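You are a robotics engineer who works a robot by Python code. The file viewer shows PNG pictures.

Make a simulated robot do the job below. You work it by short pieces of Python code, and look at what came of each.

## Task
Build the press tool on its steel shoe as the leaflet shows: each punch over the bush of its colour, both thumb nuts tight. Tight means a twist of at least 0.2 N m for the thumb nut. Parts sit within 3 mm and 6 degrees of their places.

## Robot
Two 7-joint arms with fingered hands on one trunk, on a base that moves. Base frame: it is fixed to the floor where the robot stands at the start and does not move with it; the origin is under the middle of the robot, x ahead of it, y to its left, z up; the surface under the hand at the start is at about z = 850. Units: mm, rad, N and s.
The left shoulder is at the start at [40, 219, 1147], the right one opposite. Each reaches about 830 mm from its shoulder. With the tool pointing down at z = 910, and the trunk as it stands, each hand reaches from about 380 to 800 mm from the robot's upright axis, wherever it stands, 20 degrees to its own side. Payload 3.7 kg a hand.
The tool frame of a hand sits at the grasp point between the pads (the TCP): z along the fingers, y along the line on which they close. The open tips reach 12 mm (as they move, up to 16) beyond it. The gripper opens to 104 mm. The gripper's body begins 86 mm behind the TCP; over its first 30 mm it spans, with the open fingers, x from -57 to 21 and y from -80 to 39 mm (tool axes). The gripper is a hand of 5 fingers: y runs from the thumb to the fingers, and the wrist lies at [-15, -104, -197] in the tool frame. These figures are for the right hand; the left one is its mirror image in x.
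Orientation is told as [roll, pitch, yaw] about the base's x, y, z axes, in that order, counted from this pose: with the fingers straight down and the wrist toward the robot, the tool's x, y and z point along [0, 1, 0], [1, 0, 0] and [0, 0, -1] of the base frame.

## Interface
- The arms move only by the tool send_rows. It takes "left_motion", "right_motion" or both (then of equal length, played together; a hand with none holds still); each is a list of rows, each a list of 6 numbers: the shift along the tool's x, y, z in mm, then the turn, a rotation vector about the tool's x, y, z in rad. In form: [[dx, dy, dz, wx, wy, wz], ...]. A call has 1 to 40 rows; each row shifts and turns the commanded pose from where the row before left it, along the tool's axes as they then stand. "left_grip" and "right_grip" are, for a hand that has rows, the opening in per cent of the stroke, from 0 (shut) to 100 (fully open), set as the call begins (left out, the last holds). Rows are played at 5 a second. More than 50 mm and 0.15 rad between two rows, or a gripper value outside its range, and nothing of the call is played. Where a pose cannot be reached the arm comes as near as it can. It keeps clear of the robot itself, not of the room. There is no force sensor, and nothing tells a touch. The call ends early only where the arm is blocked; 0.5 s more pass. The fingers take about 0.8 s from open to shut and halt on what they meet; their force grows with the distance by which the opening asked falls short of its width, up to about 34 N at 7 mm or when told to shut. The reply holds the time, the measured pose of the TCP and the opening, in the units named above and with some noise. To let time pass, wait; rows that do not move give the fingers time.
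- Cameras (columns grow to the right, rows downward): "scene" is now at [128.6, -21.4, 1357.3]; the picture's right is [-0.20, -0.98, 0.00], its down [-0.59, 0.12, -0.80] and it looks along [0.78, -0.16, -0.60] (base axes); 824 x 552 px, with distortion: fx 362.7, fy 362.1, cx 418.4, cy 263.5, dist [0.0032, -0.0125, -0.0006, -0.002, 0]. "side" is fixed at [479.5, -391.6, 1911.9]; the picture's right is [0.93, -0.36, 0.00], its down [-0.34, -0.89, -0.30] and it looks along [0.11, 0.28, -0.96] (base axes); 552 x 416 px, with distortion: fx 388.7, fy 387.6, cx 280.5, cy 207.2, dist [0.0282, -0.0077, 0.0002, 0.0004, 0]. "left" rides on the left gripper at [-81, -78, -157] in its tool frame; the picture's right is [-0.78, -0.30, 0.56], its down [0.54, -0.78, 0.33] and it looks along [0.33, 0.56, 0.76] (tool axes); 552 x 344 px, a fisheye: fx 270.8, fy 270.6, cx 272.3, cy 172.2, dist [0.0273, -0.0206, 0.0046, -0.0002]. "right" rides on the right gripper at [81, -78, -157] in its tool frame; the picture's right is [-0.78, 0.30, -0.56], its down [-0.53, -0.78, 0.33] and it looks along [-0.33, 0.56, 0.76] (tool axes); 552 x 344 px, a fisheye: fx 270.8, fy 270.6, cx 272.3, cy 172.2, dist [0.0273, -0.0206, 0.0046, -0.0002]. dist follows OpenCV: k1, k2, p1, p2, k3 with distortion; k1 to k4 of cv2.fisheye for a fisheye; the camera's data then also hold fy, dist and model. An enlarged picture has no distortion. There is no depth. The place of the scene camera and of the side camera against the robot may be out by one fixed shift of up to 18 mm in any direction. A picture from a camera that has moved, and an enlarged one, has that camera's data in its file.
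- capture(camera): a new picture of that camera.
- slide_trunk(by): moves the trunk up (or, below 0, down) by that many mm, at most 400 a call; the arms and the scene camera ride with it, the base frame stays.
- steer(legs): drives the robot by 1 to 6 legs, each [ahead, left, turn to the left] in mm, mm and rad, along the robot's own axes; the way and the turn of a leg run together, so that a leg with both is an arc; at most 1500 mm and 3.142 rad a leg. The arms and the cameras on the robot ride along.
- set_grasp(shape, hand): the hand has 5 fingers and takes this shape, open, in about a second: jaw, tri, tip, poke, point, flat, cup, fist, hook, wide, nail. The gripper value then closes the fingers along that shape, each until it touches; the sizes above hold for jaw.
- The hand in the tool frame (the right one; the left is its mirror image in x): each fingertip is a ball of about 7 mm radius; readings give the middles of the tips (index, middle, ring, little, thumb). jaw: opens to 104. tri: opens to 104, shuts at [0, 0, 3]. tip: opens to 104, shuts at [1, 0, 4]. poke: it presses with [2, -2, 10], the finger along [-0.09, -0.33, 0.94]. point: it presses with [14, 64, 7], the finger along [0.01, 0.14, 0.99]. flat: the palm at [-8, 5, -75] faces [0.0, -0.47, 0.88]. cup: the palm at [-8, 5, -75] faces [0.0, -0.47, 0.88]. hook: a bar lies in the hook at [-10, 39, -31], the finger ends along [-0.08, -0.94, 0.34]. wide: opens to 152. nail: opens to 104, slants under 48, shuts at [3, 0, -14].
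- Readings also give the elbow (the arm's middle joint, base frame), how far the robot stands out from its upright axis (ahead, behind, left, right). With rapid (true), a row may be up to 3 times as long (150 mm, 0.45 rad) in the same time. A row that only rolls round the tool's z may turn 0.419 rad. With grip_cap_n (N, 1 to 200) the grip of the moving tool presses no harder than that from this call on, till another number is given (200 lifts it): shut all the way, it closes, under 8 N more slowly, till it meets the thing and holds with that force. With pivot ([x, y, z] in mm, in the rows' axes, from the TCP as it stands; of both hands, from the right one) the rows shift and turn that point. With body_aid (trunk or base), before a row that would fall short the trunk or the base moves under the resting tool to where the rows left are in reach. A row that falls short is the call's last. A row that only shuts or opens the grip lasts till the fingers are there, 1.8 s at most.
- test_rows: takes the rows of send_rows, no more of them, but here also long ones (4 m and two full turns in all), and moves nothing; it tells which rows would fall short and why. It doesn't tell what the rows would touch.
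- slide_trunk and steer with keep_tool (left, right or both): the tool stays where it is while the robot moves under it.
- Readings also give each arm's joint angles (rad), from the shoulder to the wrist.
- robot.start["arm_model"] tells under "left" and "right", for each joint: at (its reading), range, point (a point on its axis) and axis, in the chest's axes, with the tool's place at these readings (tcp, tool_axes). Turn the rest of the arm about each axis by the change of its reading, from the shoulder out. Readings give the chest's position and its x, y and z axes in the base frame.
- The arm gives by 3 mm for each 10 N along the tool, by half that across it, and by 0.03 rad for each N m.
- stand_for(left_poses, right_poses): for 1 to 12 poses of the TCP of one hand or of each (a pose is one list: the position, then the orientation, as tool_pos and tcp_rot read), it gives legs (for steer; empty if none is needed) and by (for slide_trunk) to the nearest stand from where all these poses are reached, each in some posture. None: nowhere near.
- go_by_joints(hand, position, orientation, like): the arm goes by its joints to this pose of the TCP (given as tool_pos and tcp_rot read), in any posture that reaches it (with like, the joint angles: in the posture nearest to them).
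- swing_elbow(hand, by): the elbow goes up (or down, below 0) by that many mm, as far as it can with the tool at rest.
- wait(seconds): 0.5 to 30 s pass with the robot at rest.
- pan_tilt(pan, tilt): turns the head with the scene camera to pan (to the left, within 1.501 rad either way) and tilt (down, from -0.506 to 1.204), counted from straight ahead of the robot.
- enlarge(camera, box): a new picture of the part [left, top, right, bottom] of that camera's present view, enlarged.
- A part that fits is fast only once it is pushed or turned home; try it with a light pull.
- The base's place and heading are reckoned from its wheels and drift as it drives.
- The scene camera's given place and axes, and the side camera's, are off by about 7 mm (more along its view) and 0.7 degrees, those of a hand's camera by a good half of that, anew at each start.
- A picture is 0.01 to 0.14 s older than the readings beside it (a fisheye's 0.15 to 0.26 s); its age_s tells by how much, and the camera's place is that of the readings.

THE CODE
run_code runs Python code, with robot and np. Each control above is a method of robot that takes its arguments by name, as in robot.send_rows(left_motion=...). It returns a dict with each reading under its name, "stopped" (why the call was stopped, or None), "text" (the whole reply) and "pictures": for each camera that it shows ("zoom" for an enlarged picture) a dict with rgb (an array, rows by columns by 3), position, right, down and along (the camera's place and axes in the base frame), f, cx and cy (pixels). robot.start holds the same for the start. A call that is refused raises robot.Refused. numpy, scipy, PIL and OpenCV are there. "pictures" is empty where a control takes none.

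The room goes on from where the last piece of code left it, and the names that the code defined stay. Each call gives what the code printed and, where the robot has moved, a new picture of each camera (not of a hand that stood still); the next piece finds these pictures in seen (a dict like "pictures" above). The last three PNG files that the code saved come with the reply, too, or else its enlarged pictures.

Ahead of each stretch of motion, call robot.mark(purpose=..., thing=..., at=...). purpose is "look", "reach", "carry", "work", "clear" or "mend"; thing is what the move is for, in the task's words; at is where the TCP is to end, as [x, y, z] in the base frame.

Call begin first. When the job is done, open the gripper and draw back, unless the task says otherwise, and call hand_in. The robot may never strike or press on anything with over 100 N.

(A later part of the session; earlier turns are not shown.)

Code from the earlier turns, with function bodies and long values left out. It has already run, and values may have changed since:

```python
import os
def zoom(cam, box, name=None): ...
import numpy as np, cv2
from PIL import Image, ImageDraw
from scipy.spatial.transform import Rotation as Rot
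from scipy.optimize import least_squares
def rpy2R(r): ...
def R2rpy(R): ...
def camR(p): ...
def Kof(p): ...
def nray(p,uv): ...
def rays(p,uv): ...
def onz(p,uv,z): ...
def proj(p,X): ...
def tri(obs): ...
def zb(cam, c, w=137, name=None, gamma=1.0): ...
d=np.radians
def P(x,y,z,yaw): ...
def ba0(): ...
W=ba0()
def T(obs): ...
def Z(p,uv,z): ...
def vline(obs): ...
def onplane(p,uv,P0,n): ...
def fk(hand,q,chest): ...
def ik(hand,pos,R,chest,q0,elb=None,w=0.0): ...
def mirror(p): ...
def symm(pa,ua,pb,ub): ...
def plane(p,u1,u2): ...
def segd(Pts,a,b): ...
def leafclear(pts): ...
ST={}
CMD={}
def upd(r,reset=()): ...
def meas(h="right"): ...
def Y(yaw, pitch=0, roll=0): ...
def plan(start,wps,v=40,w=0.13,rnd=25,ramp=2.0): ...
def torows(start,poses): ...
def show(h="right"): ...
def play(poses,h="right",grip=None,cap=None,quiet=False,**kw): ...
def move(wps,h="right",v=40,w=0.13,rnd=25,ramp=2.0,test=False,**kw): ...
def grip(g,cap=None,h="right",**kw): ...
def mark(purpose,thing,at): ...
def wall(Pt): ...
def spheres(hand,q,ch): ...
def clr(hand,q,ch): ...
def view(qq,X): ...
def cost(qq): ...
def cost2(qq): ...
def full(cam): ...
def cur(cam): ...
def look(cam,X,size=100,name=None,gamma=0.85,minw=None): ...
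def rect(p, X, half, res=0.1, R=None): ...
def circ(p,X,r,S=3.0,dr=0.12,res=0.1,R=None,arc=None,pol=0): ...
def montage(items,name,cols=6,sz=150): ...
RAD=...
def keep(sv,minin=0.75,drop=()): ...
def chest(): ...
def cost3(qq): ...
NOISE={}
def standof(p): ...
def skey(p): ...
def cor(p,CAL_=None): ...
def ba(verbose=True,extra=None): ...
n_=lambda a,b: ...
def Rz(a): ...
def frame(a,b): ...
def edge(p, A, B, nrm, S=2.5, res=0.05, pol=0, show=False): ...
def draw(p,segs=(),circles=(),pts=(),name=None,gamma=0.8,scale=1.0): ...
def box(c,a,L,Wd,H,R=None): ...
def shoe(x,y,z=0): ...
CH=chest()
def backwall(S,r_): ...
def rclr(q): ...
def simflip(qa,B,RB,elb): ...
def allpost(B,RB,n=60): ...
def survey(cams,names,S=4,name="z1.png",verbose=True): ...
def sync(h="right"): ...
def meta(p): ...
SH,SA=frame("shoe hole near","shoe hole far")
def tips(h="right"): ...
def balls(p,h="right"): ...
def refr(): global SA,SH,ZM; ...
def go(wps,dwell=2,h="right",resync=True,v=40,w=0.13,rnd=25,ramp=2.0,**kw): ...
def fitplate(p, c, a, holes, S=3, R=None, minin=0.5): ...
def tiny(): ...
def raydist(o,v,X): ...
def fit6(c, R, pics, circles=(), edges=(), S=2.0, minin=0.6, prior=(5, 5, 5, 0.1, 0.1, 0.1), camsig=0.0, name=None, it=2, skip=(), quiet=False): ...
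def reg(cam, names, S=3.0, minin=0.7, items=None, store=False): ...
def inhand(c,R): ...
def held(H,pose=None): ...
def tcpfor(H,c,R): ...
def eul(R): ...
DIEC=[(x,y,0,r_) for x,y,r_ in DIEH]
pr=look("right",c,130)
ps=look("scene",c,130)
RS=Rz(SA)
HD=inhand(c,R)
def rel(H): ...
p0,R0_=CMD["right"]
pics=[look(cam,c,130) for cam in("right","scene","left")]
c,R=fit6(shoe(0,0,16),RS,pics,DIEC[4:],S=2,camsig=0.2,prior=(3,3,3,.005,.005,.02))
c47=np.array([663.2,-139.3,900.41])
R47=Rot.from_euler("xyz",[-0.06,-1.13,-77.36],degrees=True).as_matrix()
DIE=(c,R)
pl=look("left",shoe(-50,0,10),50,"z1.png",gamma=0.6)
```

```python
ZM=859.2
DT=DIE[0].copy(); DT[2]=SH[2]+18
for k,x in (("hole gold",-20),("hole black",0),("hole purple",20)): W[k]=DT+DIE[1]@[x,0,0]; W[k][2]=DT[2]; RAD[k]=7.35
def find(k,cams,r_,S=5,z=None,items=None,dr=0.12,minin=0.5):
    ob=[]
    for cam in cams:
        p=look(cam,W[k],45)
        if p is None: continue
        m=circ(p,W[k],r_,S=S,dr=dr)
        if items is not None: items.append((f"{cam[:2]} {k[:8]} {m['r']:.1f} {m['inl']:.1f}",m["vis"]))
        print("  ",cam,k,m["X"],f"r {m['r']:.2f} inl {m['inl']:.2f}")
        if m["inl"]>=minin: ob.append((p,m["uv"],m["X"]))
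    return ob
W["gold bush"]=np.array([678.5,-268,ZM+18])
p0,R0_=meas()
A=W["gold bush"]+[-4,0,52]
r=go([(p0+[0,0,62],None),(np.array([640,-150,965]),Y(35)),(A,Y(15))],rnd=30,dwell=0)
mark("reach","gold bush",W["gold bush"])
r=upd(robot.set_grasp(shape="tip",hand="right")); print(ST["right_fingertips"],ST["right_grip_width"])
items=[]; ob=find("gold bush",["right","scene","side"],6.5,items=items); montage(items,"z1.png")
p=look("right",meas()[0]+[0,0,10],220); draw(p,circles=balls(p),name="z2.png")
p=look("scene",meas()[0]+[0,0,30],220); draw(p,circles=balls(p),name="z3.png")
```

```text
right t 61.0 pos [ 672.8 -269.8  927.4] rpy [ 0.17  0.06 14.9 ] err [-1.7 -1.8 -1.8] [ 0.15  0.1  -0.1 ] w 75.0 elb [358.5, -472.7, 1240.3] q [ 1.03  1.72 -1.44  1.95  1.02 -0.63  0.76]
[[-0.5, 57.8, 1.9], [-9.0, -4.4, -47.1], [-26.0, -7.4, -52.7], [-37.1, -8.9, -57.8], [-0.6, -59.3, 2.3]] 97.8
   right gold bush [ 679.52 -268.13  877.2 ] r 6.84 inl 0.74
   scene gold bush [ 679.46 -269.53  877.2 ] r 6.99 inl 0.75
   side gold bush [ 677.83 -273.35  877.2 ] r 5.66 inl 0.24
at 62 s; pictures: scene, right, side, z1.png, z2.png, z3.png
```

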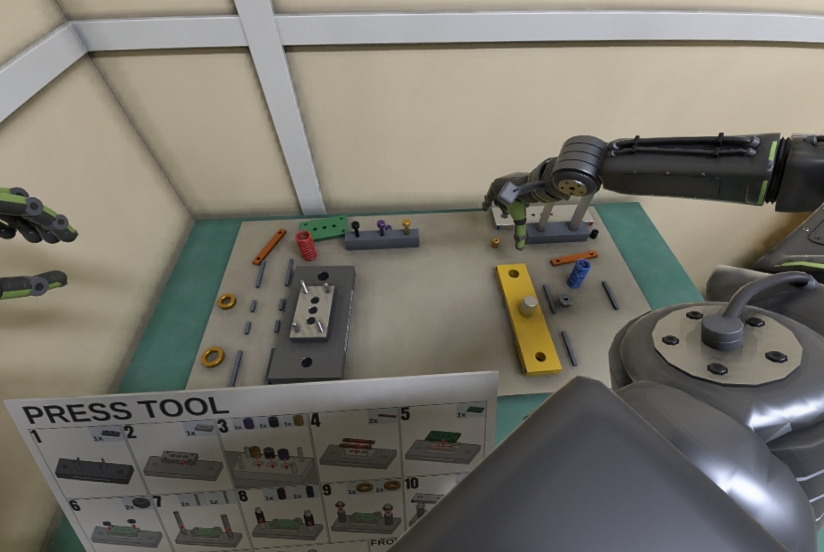

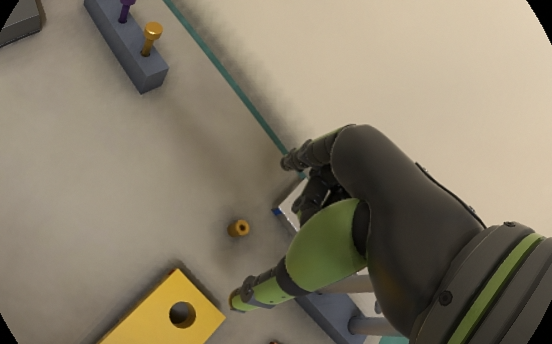

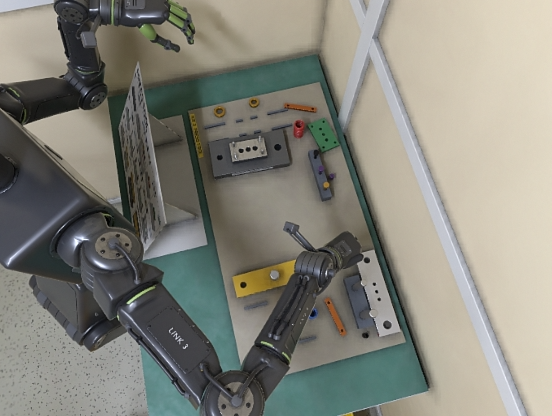

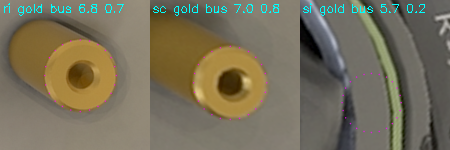

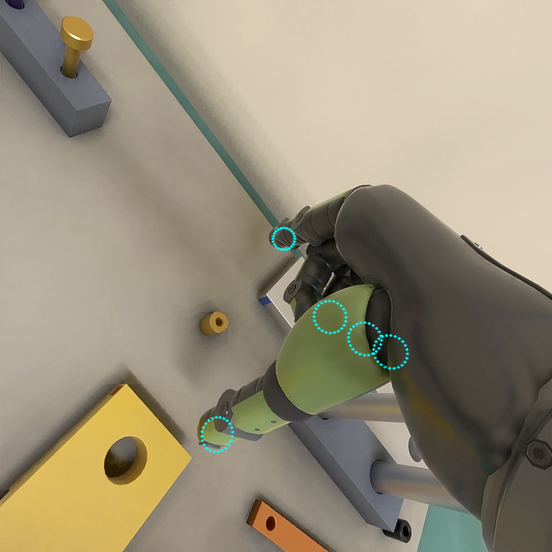

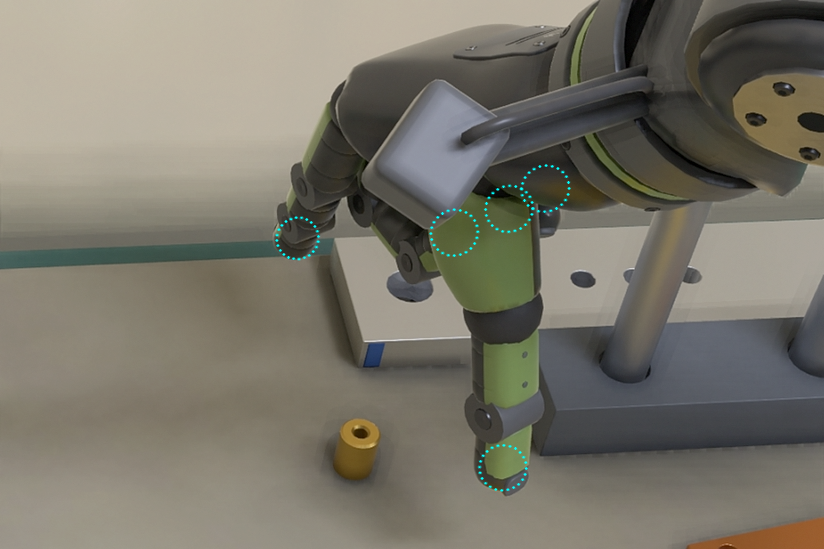

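```python
lib7=r'''
def fitcyl(c,R,pics,circles=(),cyls=(),S=1.5,minin=0.6,prior=(3,3,3,.1,.1),camsig=0.0,it=2,name=None,skip=(),sz=260,half=None,quiet=False):
    # c: a point of the axis (the top's middle), R[:,2]: the axis, up. circles: (z,r); cyls: (z0,z1,r)
    c0,R0_=np.array(c,float),R; c=c0.copy()
    for k in range(it):
        ob=[]
        for ip,p in enumerate(pics):
            q=cor(p); o=q["position"]; H_,W_=p["rgb"].shape[:2]
            def inside(X):
                u=proj(q,X); return 5<u[0]<W_-5 and 5<u[1]<H_-5
            for j,(z,r_) in enumerate(circles):
                X=c+R[:,2]*z
                if (ip,j) in skip or not inside(X): continue
                m=circ(p,X,r_,S=S if k==0 else 0.6,dr=0.05,R=R,res=0.1 if r_>4 else 0.06)
                if m["inl"]>=minin: v=m["X"]-o; ob.append((ip,"c",z,m["r"],o,v/np.linalg.norm(v),j,0))
            for j,(z0,z1,r_) in enumerate(cyls):
                A,B=c+R[:,2]*z0,c+R[:,2]*z1; M=(A+B)/2; n=np.cross(R[:,2],M-o); n/=np.linalg.norm(n)
                if not(inside(A) and inside(B)): continue
                for sg in(1,-1):
                    if (ip,"s",j,sg) in skip or (ip,"s",j) in skip or (ip,"s",sg*10) in skip: continue
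                    e=edge(p,A+sg*n*r_,B+sg*n*r_,n*sg,S if k==0 else 0.7)
                    if e and abs(e[0][1])>0.8: v=M+sg*n*(r_+e[0][0])-o; ob.append((ip,"s",(z0+z1)/2,r_,o,v/np.linalg.norm(v),j,sg))
        def pose(x): return c0+x[:3],Rot.from_rotvec([x[3],x[4],0]).as_matrix()@R0_
        def res(x):
            cc,RR=pose(x); out=[]
            for ip,ty,z,r_,o,v,j,sg in ob:
                oo=o+(x[5+3*ip:8+3*ip] if ip>0 else 0); X=cc+RR[:,2]*z
                if ty=="c": out.extend(np.cross(v,X-oo)/0.15)
                else:
                    n=np.cross(RR[:,2],v); n/=np.linalg.norm(n); out.append((n@(X-oo)+sg*r_)/0.15)
            return np.r_[out,x[:5]/np.array(prior),x[5:]/max(camsig,1e-3)]
        s=least_squares(res,np.zeros(5+3*len(pics)),loss="cauchy" if k else "soft_l1",f_scale=2.0,x_scale=np.r_[1,1,1,.03,.03,np.ones(3*len(pics))])
        c,R=pose(s.x)
    sd=np.sqrt(np.diag(np.linalg.pinv(s.jac.T@s.jac))); i=0; rs=[]
    for ip,ty,z,r_,o,v,j,sg in ob:
        if ty=="c": rs.append(f"{ip}.c{j}:{np.linalg.norm(s.fun[i:i+3])*.15:.2f}(r{r_:.1f})"); i+=3
        else: rs.append(f"{ip}.s{j}{'+' if sg>0 else '-'}:{s.fun[i]*.15*sg:.2f}"); i+=1
    if not quiet: print("cyl c",c,"axis deg",np.degrees(R[:2,2]),"sd",sd[:3],np.degrees(sd[3:5])," ".join(rs))
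    if name: cylview(c,R,pics,circles,cyls,name,sz,half)
    return c,R
def facing(p,X):
    v=X-cor(p)["position"]; v/=np.linalg.norm(v); a=np.cross(v,[0,0,1.]); a/=np.linalg.norm(a); return np.c_[a,np.cross(a,v),-v]
def cylview(c,R,pics,circles,cyls,name,sz=260,half=None,extra=()):
    zs=[z for z,_ in circles]+[z for f in cyls for z in f[:2]]; mid=c+R[:,2]*(max(zs)+min(zs))/2
    half=half or max((max(zs)-min(zs))*0.5,max([f[-1] for f in list(circles)+list(cyls)]))+14; out=[]
    for p in pics:
        F=facing(p,mid); res=2*half/sz; im=(255*(rect(p,mid,half,res,F)/255.)**0.7).astype(np.uint8); n=(im.shape[0]-1)/2; o=cor(p)["position"]
        def px(X):
            X=np.atleast_2d(X); t=((mid-o)@F[:,2])/((X-o)@F[:,2]); Y_=(o+(X-o)*t[:,None]-mid)@F; return np.rint(np.c_[n+Y_[:,0]/res,n-Y_[:,1]/res]*8).astype(np.int32)
        th=np.linspace(0,2*np.pi,25)[:-1]
        for cc,RR,r_,col in [(c+R[:,2]*z,R,r_,(0,255,255)) for z,r_ in circles]+[(X,np.eye(3),r_,(255,0,0)) for X,r_ in extra]:
            for u in px(cc+r_*(np.cos(th)[:,None]*RR[:,0]+np.sin(th)[:,None]*RR[:,1])): cv2.circle(im,tuple(map(int,u)),5,col,-1,cv2.LINE_AA,3)
        for z0,z1,r_ in cyls:
            nn=np.cross(R[:,2],mid-o); nn/=np.linalg.norm(nn)
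            for sg in(1,-1):
                for u in px(c+sg*nn*r_+R[:,2]*np.linspace(z0,z1,5)[:,None]): cv2.circle(im,tuple(map(int,u)),5,(255,0,255),-1,cv2.LINE_AA,3)
        out.append(im[:sz,:sz])
    Image.fromarray(np.hstack(out)).save(name)
'''
exec(lib7)
pr=look("right",meas()[0]+[0,0,10],220); ps=look("scene",meas()[0]+[0,0,30],220)
p_,R_=meas()
for a,b in [((294,290),(408,263))]:
    X,e=T([(pr,a),(ps,b)]); print("knuckle in tool",R_.T@(X-p_),e)
c=np.array([679.7,-268.3,ZM+18]); pics=[look(cam,c,50) for cam in("right","scene")]
BUSHC=[(0,6.2)]; BUSHS=[(-16,-10,7),(-9,-2,7)]
c,R=fitcyl(c,np.eye(3),pics,BUSHC+[(0,3.1)],BUSHS,prior=(3,3,.5,.002,.002),camsig=1,name="z1.png",sz=400,half=18)
```

```text
knuckle in tool [ -1.47   7.58 -28.17] [2.57 2.57]
cyl c [ 679.83 -268.21  877.22] axis deg [-0. -0.] sd [0.29 0.18 0.49] [0.11 0.11] 0.c0:0.32(r6.7) 0.c1:0.24(r3.3) 0.s0+:0.01 0.s0-:0.01 0.s1+:0.01 0.s1-:-0.03 1.s0+:-0.60 1.s0-:-0.04 1.s1-:-0.09
at 62 s; pictures: z1.png
```

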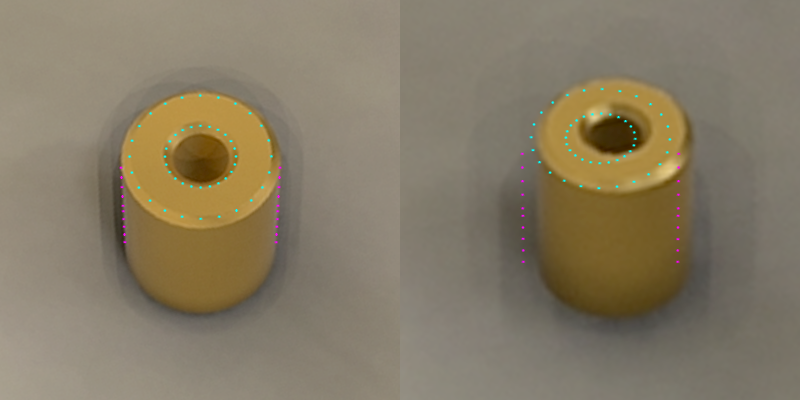

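```python
G=np.r_[c[:2],ZM+16.7]; RG=Y(15); CB=c.copy()
r=go([(G+[0,0,24],RG),(G,RG)],v=[20,12],grip=28,dwell=2,rnd=8); print(ST["right_fingertips"])
pics=[look(cam,c,50) for cam in("right",)]
c,R=fitcyl(CB,np.eye(3),pics,[(0,6.4),(0,3.3)],BUSHS,prior=(3,3,.01,.002,.002))
print("in hand",inhand(c,R)[0])
p=look("right",c,70); draw(p,circles=balls(p)+[(c,6.4)],name="z1.png")
```

```text
right t 63.7 pos [ 679.7 -269.6  875.4] rpy [ 0.17  0.17 15.01] err [-0.13 -1.39 -0.5 ] [0.12 0.21 0.01] w 28.0 elb [378.9, -460.5, 1228.7] q [ 0.96  1.63 -1.51  1.85  0.86 -0.52  0.9 ]
[[-0.1, 21.3, 3.9], [-9.1, -3.6, -47.1], [-24.9, -6.5, -56.3], [-36.7, -7.9, -62.0], [-0.2, -22.7, 3.2]]
cyl c [ 679.53 -269.91  877.22] axis deg [ 0. -0.] sd [0.12 0.09 0.01] [0.11 0.11] 0.c0:0.01(r6.2) 0.c1:0.02(r3.3) 0.s0+:-0.07 0.s0-:-0.05 0.s1+:-0.06 0.s1-:-0.06
in hand [-0.25 -0.24 -1.82]
at 64 s; pictures: scene, right, side, z1.png
```

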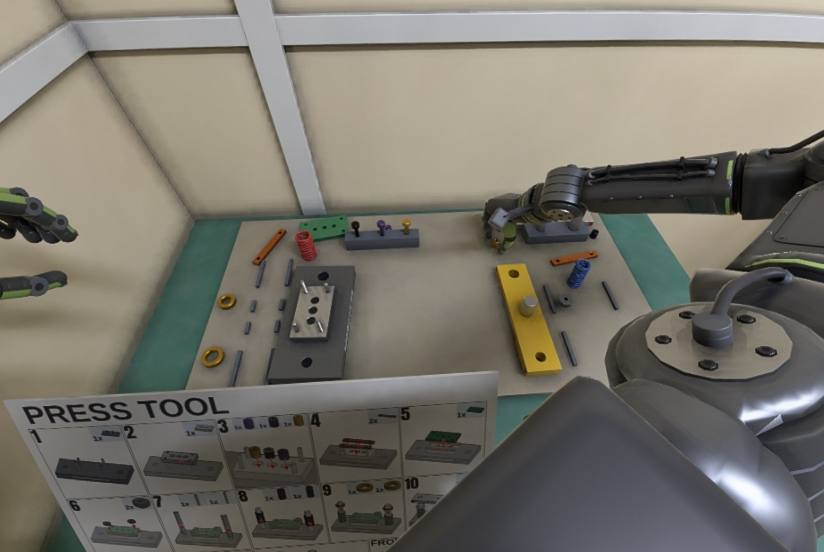

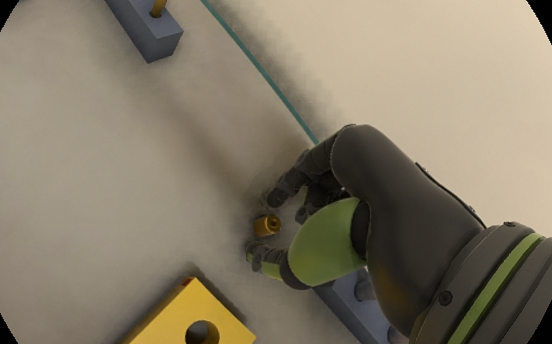

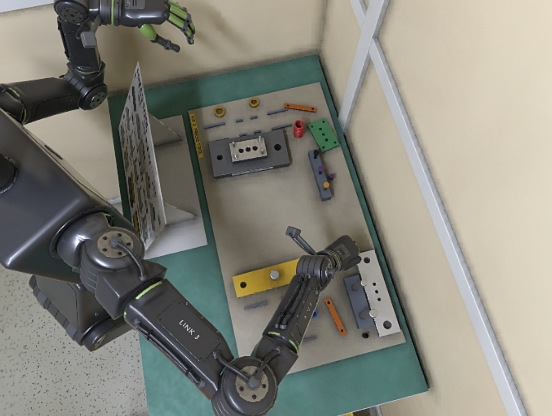

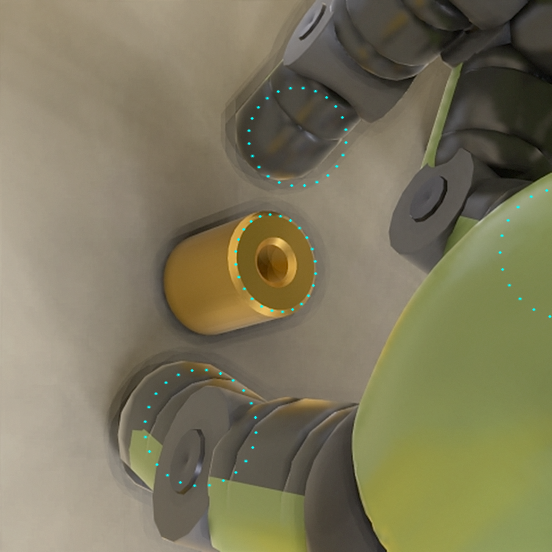

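```python
r=grip(0,cap=14); print(ST["right_fingertips"]); HB=inhand(c,R)
mark("carry","gold bush",W["hole gold"]+[0,0,11])
r=go([(G+[0,0,22],RG)],v=12,dwell=2,resync=False); print(ST["right_fingertips"])
c,R=held(HB); pics=[look(cam,c,50) for cam in("right","scene")]
BUSHC=[(0,6.25),(0,3.3)]
c,R=fitcyl(c,R,pics,BUSHC,BUSHS,camsig=1,prior=(2,2,.7,.1,.1),name="z1.png",sz=400,half=22)
print("in hand",inhand(c,R)[0])
```

```text
right t 65.2 pos [ 679.8 -269.7  875.5] rpy [ 0.17  0.17 14.9 ] err [-0.03 -1.49 -0.4 ] [ 0.12  0.21 -0.1 ] w 7.0 elb [380.1, -462.4, 1223.8] q [ 0.96  1.63 -1.51  1.85  0.86 -0.52  0.9 ]
[[1.8, 10.3, 4.1], [-8.7, -3.1, -51.9], [-25.4, -7.9, -59.6], [-35.9, -6.9, -66.4], [-1.2, -11.5, 3.9]]
right t 66.9 pos [ 680.8 -267.2  899.6] rpy [ 0.17  0.17 14.9 ] err [0.97 1.01 1.7 ] [ 0.12  0.21 -0.1 ] w 0.0 elb [373.2, -464.4, 1230.7] q [ 0.99  1.66 -1.47  1.89  0.94 -0.57  0.83]
[[2.2, 4.3, 3.7], [-8.9, -3.8, -47.5], [-25.2, -7.9, -55.4], [-35.9, -8.6, -62.0], [-0.3, -6.2, 3.6]]
cyl c [ 682.11 -268.22  901.33] axis deg [-2.16  1.37] sd [1.4  0.78 0.7 ] [3.22 5.06] 0.s0+:0.13 0.s0-:0.12 0.s1+:-0.00 1.s0-:0.00 1.s1+:-0.36 1.s1-:-0.26
in hand [-1.32  1.   -1.74]
at 67 s; pictures: scene, right, side, z1.png
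```

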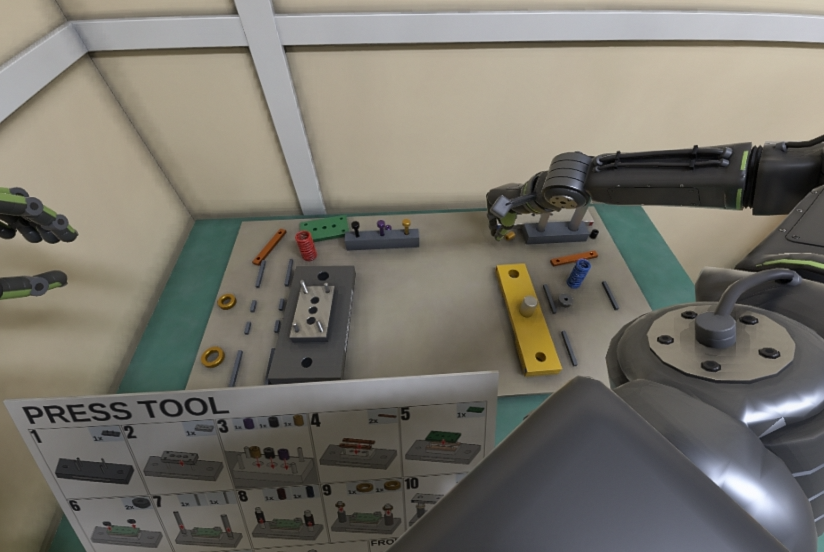

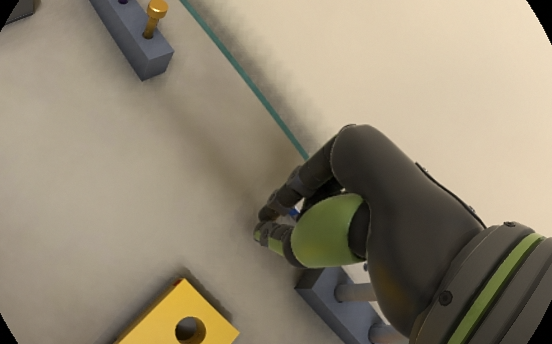

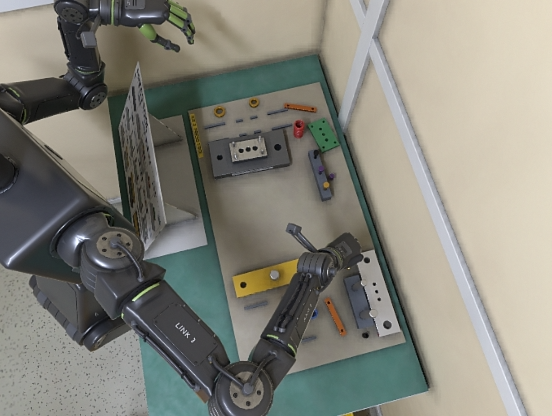

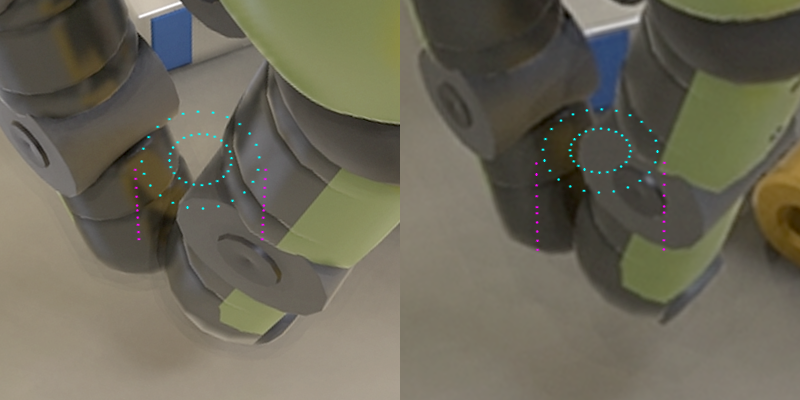

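```python
r=upd(robot.wait(seconds=0.5))
ps=look("scene",[690,-305,868],110,"z1.png"); pr=look("right",[690,-305,868],120,"z2.png"); pd_=look("side",[690,-305,868],120,"z3.png")
```

```text
at 67 s; pictures: scene, side, z1.png, z2.png, z3.png
```

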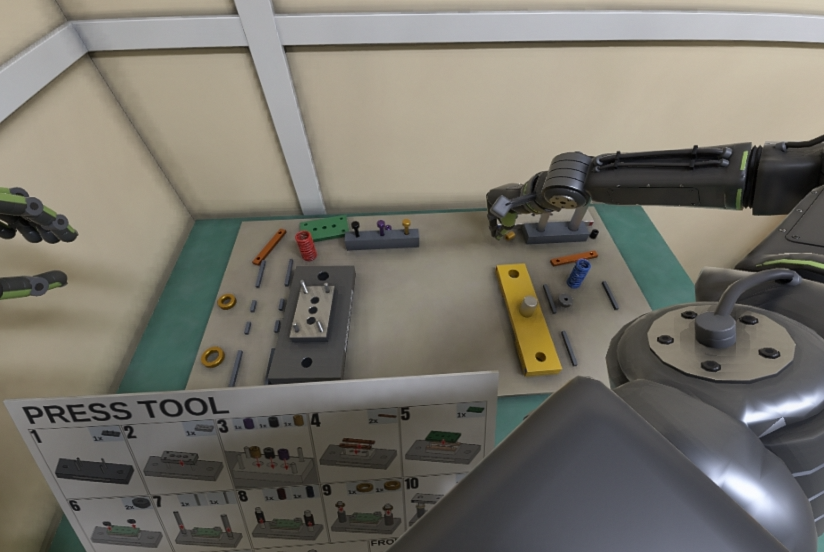

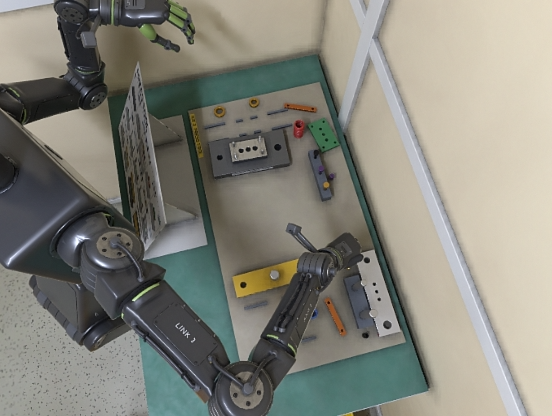

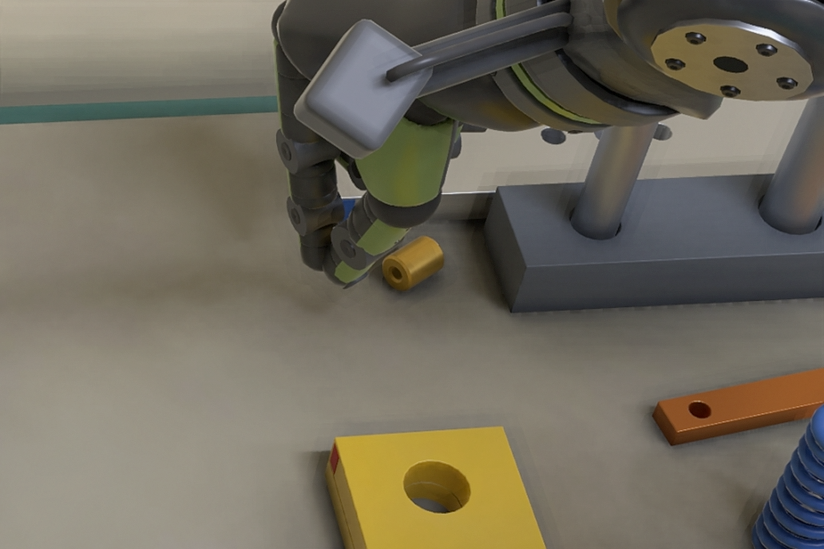

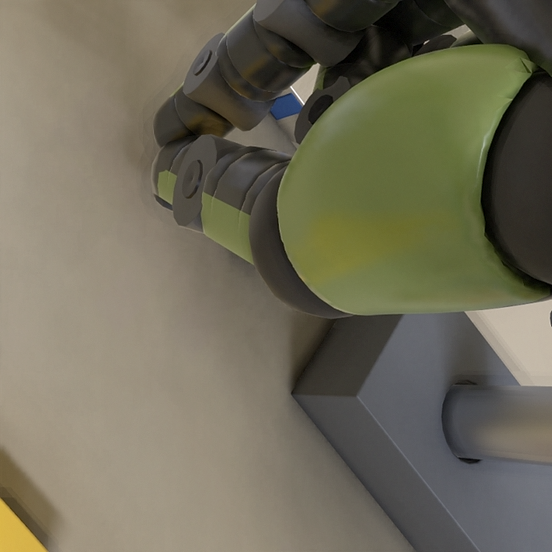

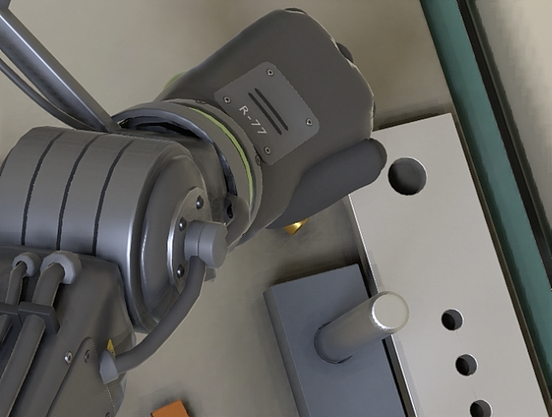

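```python
mark("mend","gold bush",[697,-303,866])
r=upd(robot.set_grasp(shape="nail",hand="right")); print(ST["right_fingertips"],ST["right_grip_width"])
ps=look("scene",[697,-303,866],40); pr=look("right",[697,-303,866],60); 
g=Z(look("scene",[690,-305,868],110),[(395,273),(431,255)],ZM+7); print(g)
X=g.mean(0); ims=[]
for p in(ps,pr): ims.append((255*(rect(p,X,25,0.11,facing(p,X))/255.)**0.7).astype(np.uint8))
Image.fromarray(np.hstack(ims)).save("z1.png")
p=look("right",meas()[0]+[10,-10,0],190); draw(p,circles=balls(p),name="z2.png")
```

```text
[[0.8, 54.5, 3.4], [-9.4, -4.6, -49.4], [-25.1, -7.1, -58.3], [-35.6, -7.9, -63.4], [0.2, -54.3, 3.6]] 94.6
[[ 692.27 -299.86  866.2 ]
 [ 698.25 -315.59  866.2 ]]
at 68 s; pictures: scene, right, side, z1.png, z2.png
```

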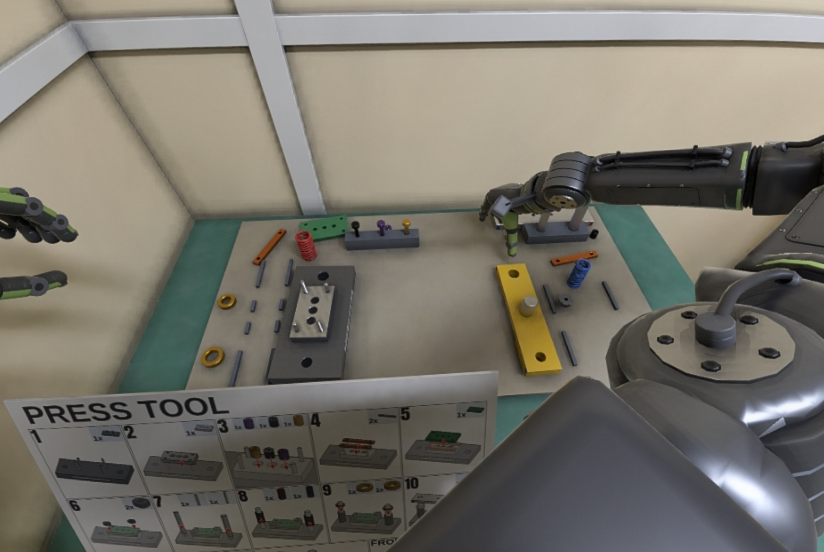

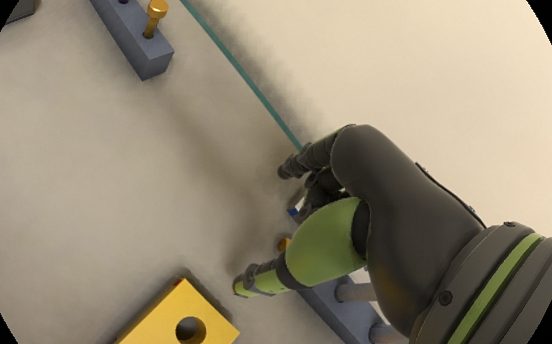

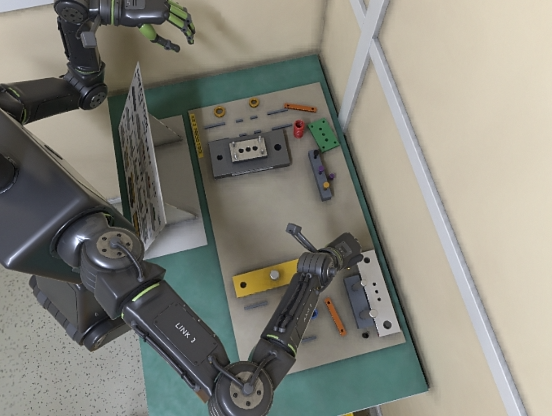

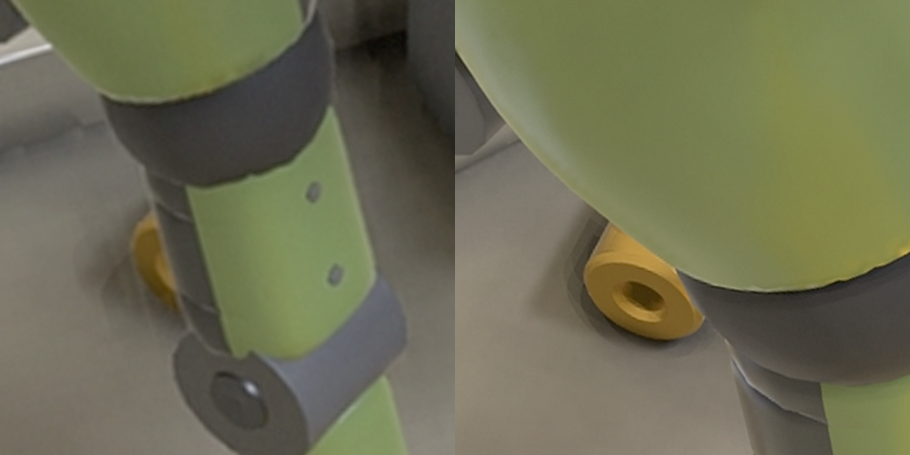

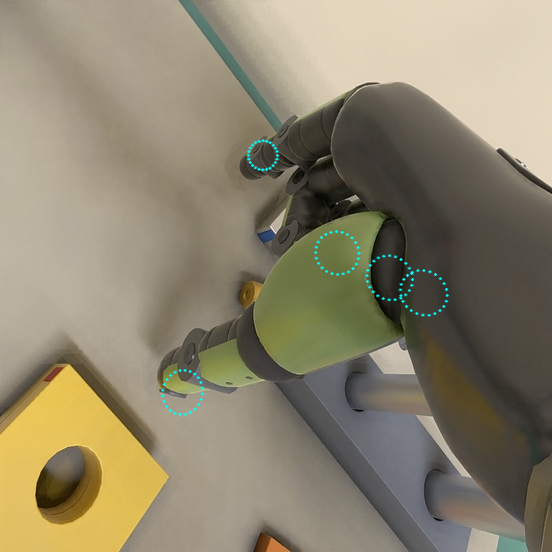

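```python
import json,glob
fs=sorted(glob.glob("pics/*_zoom.json"),key=os.path.getmtime)[-8:]
def load(f,cam,t=None):
    p={k:(np.array(v) if isinstance(v,list) else v) for k,v in json.load(open(f)).items()}
    p["rgb"]=np.array(Image.open(f.replace(".json",".png")).convert("RGB")); p["cam"]=cam; p["t"]=t or ST["clock"]; return p
for f in fs: j=json.load(open(f)); print(f,j["position"],j["f"])
po=load(fs[-7],"scene"); print(po["rgb"].shape)
reg("scene",["shoe hole near","shoe hole far","yellow hole red","strip2 a"]); NOISE[skey(po)]=NOISE[skey(cur("scene"))]
print("plate near edge",Z(po,[(345,200),(497,191)],ZM+14),"block top corners",Z(po,[(497,187),(526,267),(824,255)],ZM+28),"block bottom",Z(po,[(513,312)],ZM))
def Raxis(a):
    a=np.array(a,float)/np.linalg.norm(a); x=np.cross([0,0,1.],a) if abs(a[2])<.95 else np.cross([0,1.,0],a); x/=np.linalg.norm(x); return np.c_[x,np.cross(a,x),a]
best=None
im=(255*(rect(po,[695,-308,ZM+7],30,0.1)/255.)**0.7).astype(np.uint8)
e0=Z(po,(395,273),ZM+7)
for ang in (111,120,130):
    a=np.array([np.cos(d(ang)),np.sin(d(ang)),0]); n=np.cross(a,e0-cor(po)["position"]); n/=np.linalg.norm(n)
    print(ang,[edge(po,e0-a*z0+sg*7*n,e0-a*z1+sg*7*n,sg*n,2.5)[:1] for sg in(1,-1) for z0,z1 in((2,7),(11,16))])
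a=np.array([np.cos(d(120)),np.sin(d(120)),0]); cylview(e0,Raxis(a),[po,pr],[(0,6.3),(0,3.3),(-17.3,7)],[(-16,-2,7)],"z1.png",400,20); print(e0)
```

```text
pics/485_zoom.json [479.5, -391.6, 1911.9] 2337.4
pics/320_zoom.json [596.5, -218.7, 1070.9] 1485.9
pics/445_zoom.json [213.2, -9.9, 1412.6] 2161.6
pics/240_zoom.json [503.9, -139.9, 1216.4] 1549.2
pics/275_zoom.json [213.4, -11.4, 1412.9] 2159.5
pics/068_zoom.json [479.5, -391.6, 1911.9] 1424.1
pics/372_zoom.json [570.6, -78.0, 1061.0] 595.4
pics/125_zoom.json [397.8, 251.3, 1231.0] 697.1
(552, 552, 3)
reg scene [ 0.26  0.16  0.63 -0.53  0.08  0.29] shoe hole near(0.4,0.4):0.03 shoe hole far(0.6,0.5):0.03 yellow hole red(0.7,-0.1):0.05 strip2 a(0.8,-0.3):0.04
plate near edge [[ 664.71 -108.83  873.2 ]
 [ 687.75  -87.54  873.2 ]] block top corners [[ 680.87  -96.03  887.2 ]
 [ 692.23 -103.47  887.2 ]
 [ 747.12  -57.05  887.2 ]] block bottom [[708.7  -95.23 859.2 ]]
111 [[(0.55, -0.3)], [(0.35, -0.3)], [(2.4, -6.7)], [(1.25, -16.2)]]
120 [[(2.1, -0.3)], [(-1.8, -0.2)], [(2.2, -15.2)], [(-0.35, -15.6)]]
130 [[(1.15, -0.3)], [(-2.05, 0.2)], [(2.0, -14.2)], [(-2.1, -14.0)]]
[ 681.75 -108.94  866.2 ]
at 68 s; pictures: z1.png
```

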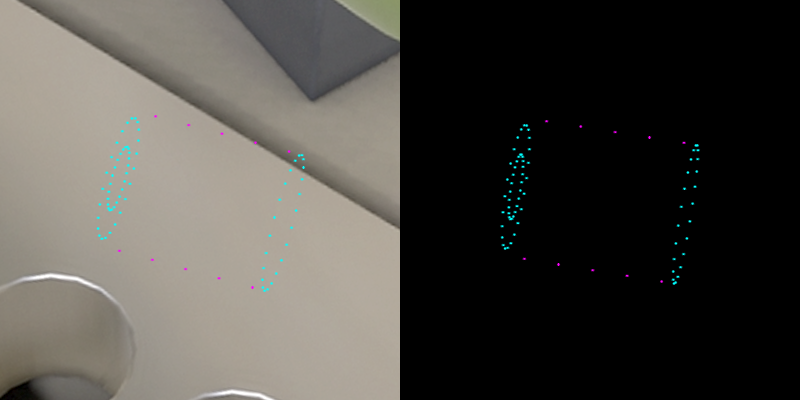

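```python
fs=sorted(glob.glob("pics/*_zoom.json"),key=lambda f:int(f[5:].split("_")[0]))[-14:]
for f in fs: j=json.load(open(f)); print(f,j["position"],j["f"],j["cx"])
```

```text
pics/470_zoom.json [583.6, -209.6, 1031.7] 1439.9 266.2
pics/475_zoom.json [584.3, -207.0, 1053.2] 1536.9 253.6
pics/477_zoom.json [213.1, -11.8, 1411.0] 2159.5 -54.3
pics/481_zoom.json [213.1, -11.8, 1411.0] 2159.5 -131.6
pics/483_zoom.json [584.3, -207.0, 1053.1] 936.0 209.4
pics/485_zoom.json [479.5, -391.6, 1911.9] 2337.4 -110.9
pics/489_zoom.json [213.1, -11.8, 1411.0] 2159.5 -119.9
pics/491_zoom.json [584.3, -207.0, 1053.1] 1469.0 176.2
pics/492_zoom.json [213.1, -11.8, 1411.0] 2159.5 -131.6
pics/493_zoom.json [584.3, -207.0, 1053.1] 460.8 230.3
pics/495_zoom.json [213.1, -11.8, 1411.0] 2159.5 1073.6
pics/496_zoom.json [213.1, -11.8, 1411.0] 2161.6 976.1
pics/497_zoom.json [213.1, -11.8, 1411.0] 2157.4 -155.2
pics/498_zoom.json [213.1, -11.8, 1411.0] 2155.3 -417.4
at 68 s; pictures: none, as the robot has not moved
```

```python
po=load("pics/481_zoom.json","scene")
print("plate near edge",Z(po,[(345,200),(497,191)],ZM+14),"block top corners",Z(po,[(497,187),(526,267),(824,255)],ZM+28),"block bottom",Z(po,[(513,312)],ZM))
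e0=Z(po,(395,273),ZM+7)
for ang in (111,120,130):
    a=np.array([np.cos(d(ang)),np.sin(d(ang)),0]); n=np.cross(a,e0-cor(po)["position"]); n/=np.linalg.norm(n)
    print(ang,[edge(po,e0-a*z0+sg*7*n,e0-a*z1+sg*7*n,sg*n,2.5)[:1] for sg in(1,-1) for z0,z1 in((2,7),(11,16))])
a=np.array([np.cos(d(112)),np.sin(d(112)),0]); cylview(e0,Raxis(a),[po,pr],[(0,6.3),(0,3.3),(-17.3,7)],[(-16,-2,7)],"z1.png",400,20); print(e0)
```

```text
plate near edge [[ 723.15 -290.89  873.2 ]
 [ 717.1  -346.54  873.2 ]] block top corners [[ 706.09 -338.75  887.2 ]
 [ 667.36 -333.86  887.2 ]
 [ 653.23 -436.88  887.2 ]] block bottom [[ 671.47 -337.79  859.2 ]]
111 [[(-0.0, -3.3)], [(-1.0, -2.1)], [(0.15, -10.2)], [(0.25, 3.2)]]
120 [[(0.55, -3.5)], [(0.85, -2.0)], [(-0.45, -9.8)], [(1.95, 5.0)]]
130 [[(1.5, -3.1)], [(-0.9, -4.7)], [(-0.9, -9.8)], [(-0.45, 9.0)]]
[ 691.36 -299.71  866.2 ]
at 68 s; pictures: z1.png
```

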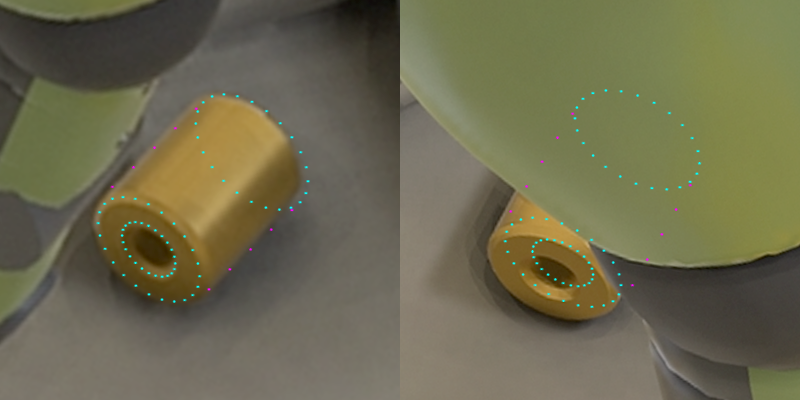

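```python
ax=np.array([np.cos(d(113)),np.sin(d(113)),0]); CB=np.array([690.3,-299.6,ZM+7])-9*ax
RL=Y(23,0,-38); print("tool z",RL[:,2],"tool x",RL[:,0],"cam",CB+RL@[81,-78,-157],"wrist",CB+RL@[-15,-104,-197])
A=CB-RL[:,2]*12+[0,0,24]
move([(A,RL)],test=True)
qq,e,pp=ik("right",CB,RL,CH,np.array(ST["right_joint angles"])); print(qq,e,pp[3],rclr(qq)); tiny()
```

```text
tool z [ 0.24 -0.57 -0.79] tool x [-0.31  0.73 -0.62] cam [ 559.31 -190.63  940.05] wrist [ 555.31 -247.76 1030.67]
8 every row is in reach
right fingertips at the last pose, as now bent (base frame): [[744.0, -280.0, 897.0], [679.0, -282.0, 943.0], [679.0, -289.0, 960.0], [680.0, -294.0, 972.0], [639.0, -324.0, 898.0]]
[ 0.89  1.48 -1.55  1.93  0.18 -1.03  1.  ] 0.0006661423087448806 [ 411.73 -443.2  1196.83] (102, 15, 845)
at 68 s; pictures: scene, side, t.png
```

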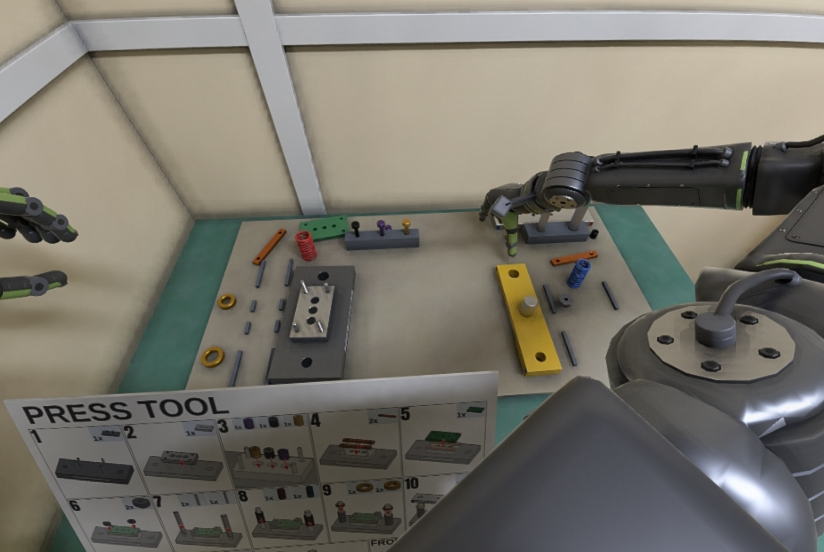

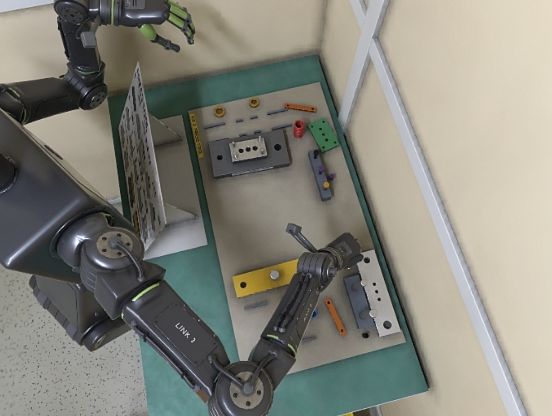

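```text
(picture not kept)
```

```python
r=go([(A,RL)],grip=24); print(ST["right_fingertips"])
pr=look("right",meas()[0],75); ps=look("scene",meas()[0],70)
e0=CB+9*ax
c,R=fitcyl(e0,Raxis(ax),[pr],[(0,6.25),(0,3.3)],[(-16,-10,7),(-9,-2,7)],prior=(3,3,.05,.05,.05),S=2.5,name="z3.png",sz=300)
draw(pr,circles=balls(pr),name="z1.png"); draw(ps,circles=balls(ps),name="z2.png")
```

```text
right t 70.8 pos [ 691.5 -302.5  899.6] rpy [-38.16   0.06  23.32] err [ 0.57 -1.42 -0.06] [-0.17 -0.01  0.32] w 25.2 elb [399.2, -449.2, 1208.3] q [ 0.92  1.54 -1.48  2.02  0.26 -1.08  0.9 ]
[[1.9, 20.0, -14.4], [-8.1, -3.7, -47.1], [-25.1, -6.8, -55.0], [-36.0, -8.1, -61.2], [1.7, -20.7, -15.5]]
cyl c [ 690.04 -297.51  866.2 ] axis deg [-22.37  52.67] sd [0.22 0.23 0.05] [1.73 2.85] 0.c1:0.04(r3.3) 0.s0+:0.17 0.s0-:0.03 0.s1+:0.07 0.s1-:0.23
at 71 s; pictures: scene, right, side, z3.png, z1.png, z2.png
```

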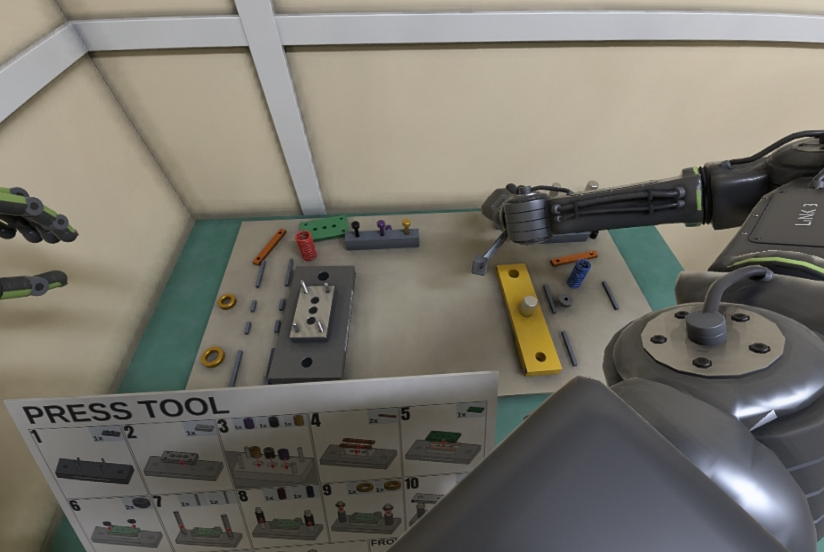

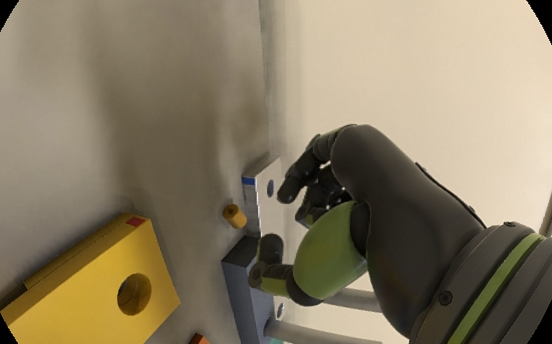

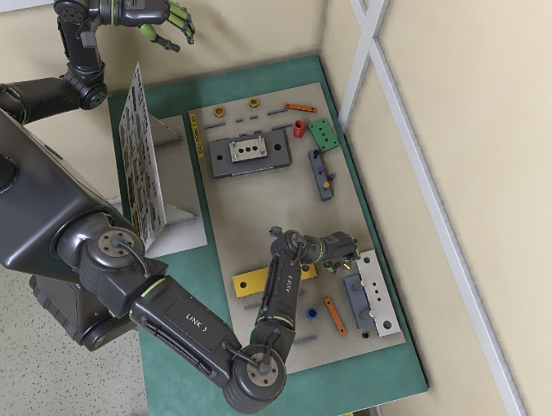

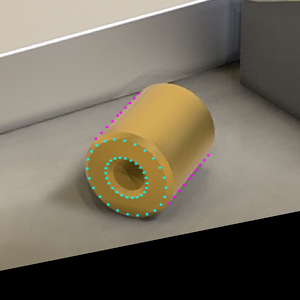

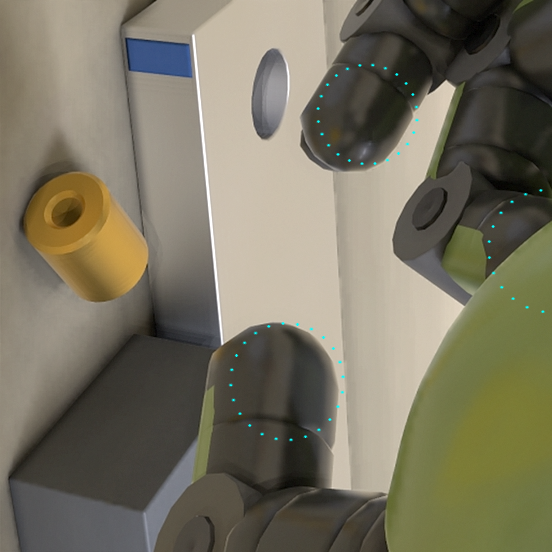

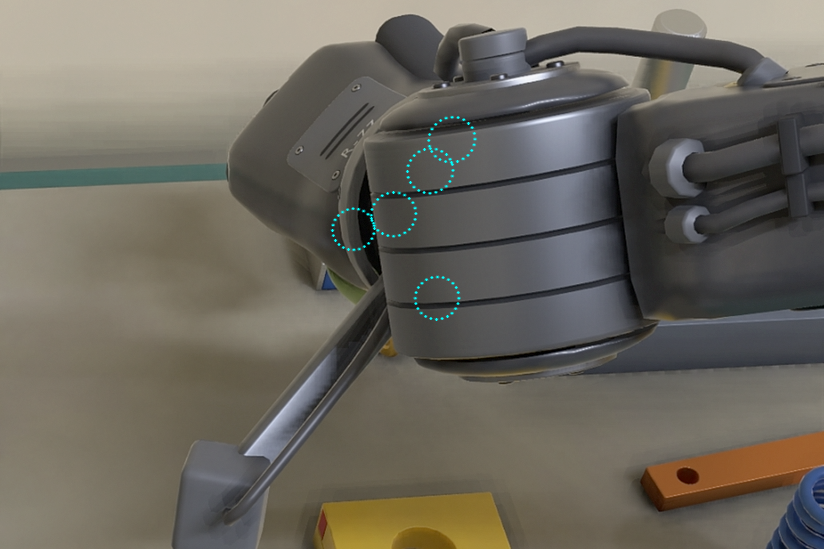

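```python
r=upd(robot.set_grasp(shape="tip",hand="right"))
CB=np.array([690.2,-298.6,ZM+7])-9*ax
TIP=np.array([0.6,-0.6,3.7])
G=CB+[0,0,0.6]-RL@TIP
r=go([(G+[0,0,24],RL),(G,RL)],v=[4,8],grip=22,rnd=5); print(ST["right_fingertips"], tips()[[0,4]])
pr=look("right",meas()[0],60)
c,R=fitcyl(CB+9*ax,Raxis(ax),[pr],[(0,6.25),(0,3.3)],[(-9,-2,7)],prior=(3,3,.05,.05,.05),S=2.5)
draw(pr,circles=balls(pr)+[(c,6.25,R)],name="z1.png")
```

```text
right t 74.0 pos [ 693.6 -302.4  870.3] rpy [-38.16  -0.34  22.92] err [0.04 2.59 0.21] [-0.01 -0.38 -0.08] w 18.3 elb [409.4, -444.1, 1196.8] q [ 0.87  1.48 -1.51  1.96  0.18 -1.05  0.98]
[[0.3, 11.3, 2.2], [-7.7, -3.7, -55.8], [-24.5, -6.4, -64.4], [-36.1, -6.8, -68.8], [0.2, -11.1, 1.0]] [[ 704.46 -299.03  868.45]
 [ 683.56 -307.14  869.32]]
cyl c [ 688.61 -297.68  866.2 ] axis deg [-22.38  52.73] sd [0.26 0.27 0.05] [2.56 2.82] 0.c1:0.01(r3.1) 0.s0+:0.08 0.s0-:0.74
at 74 s; pictures: scene, right, side, z1.png
```

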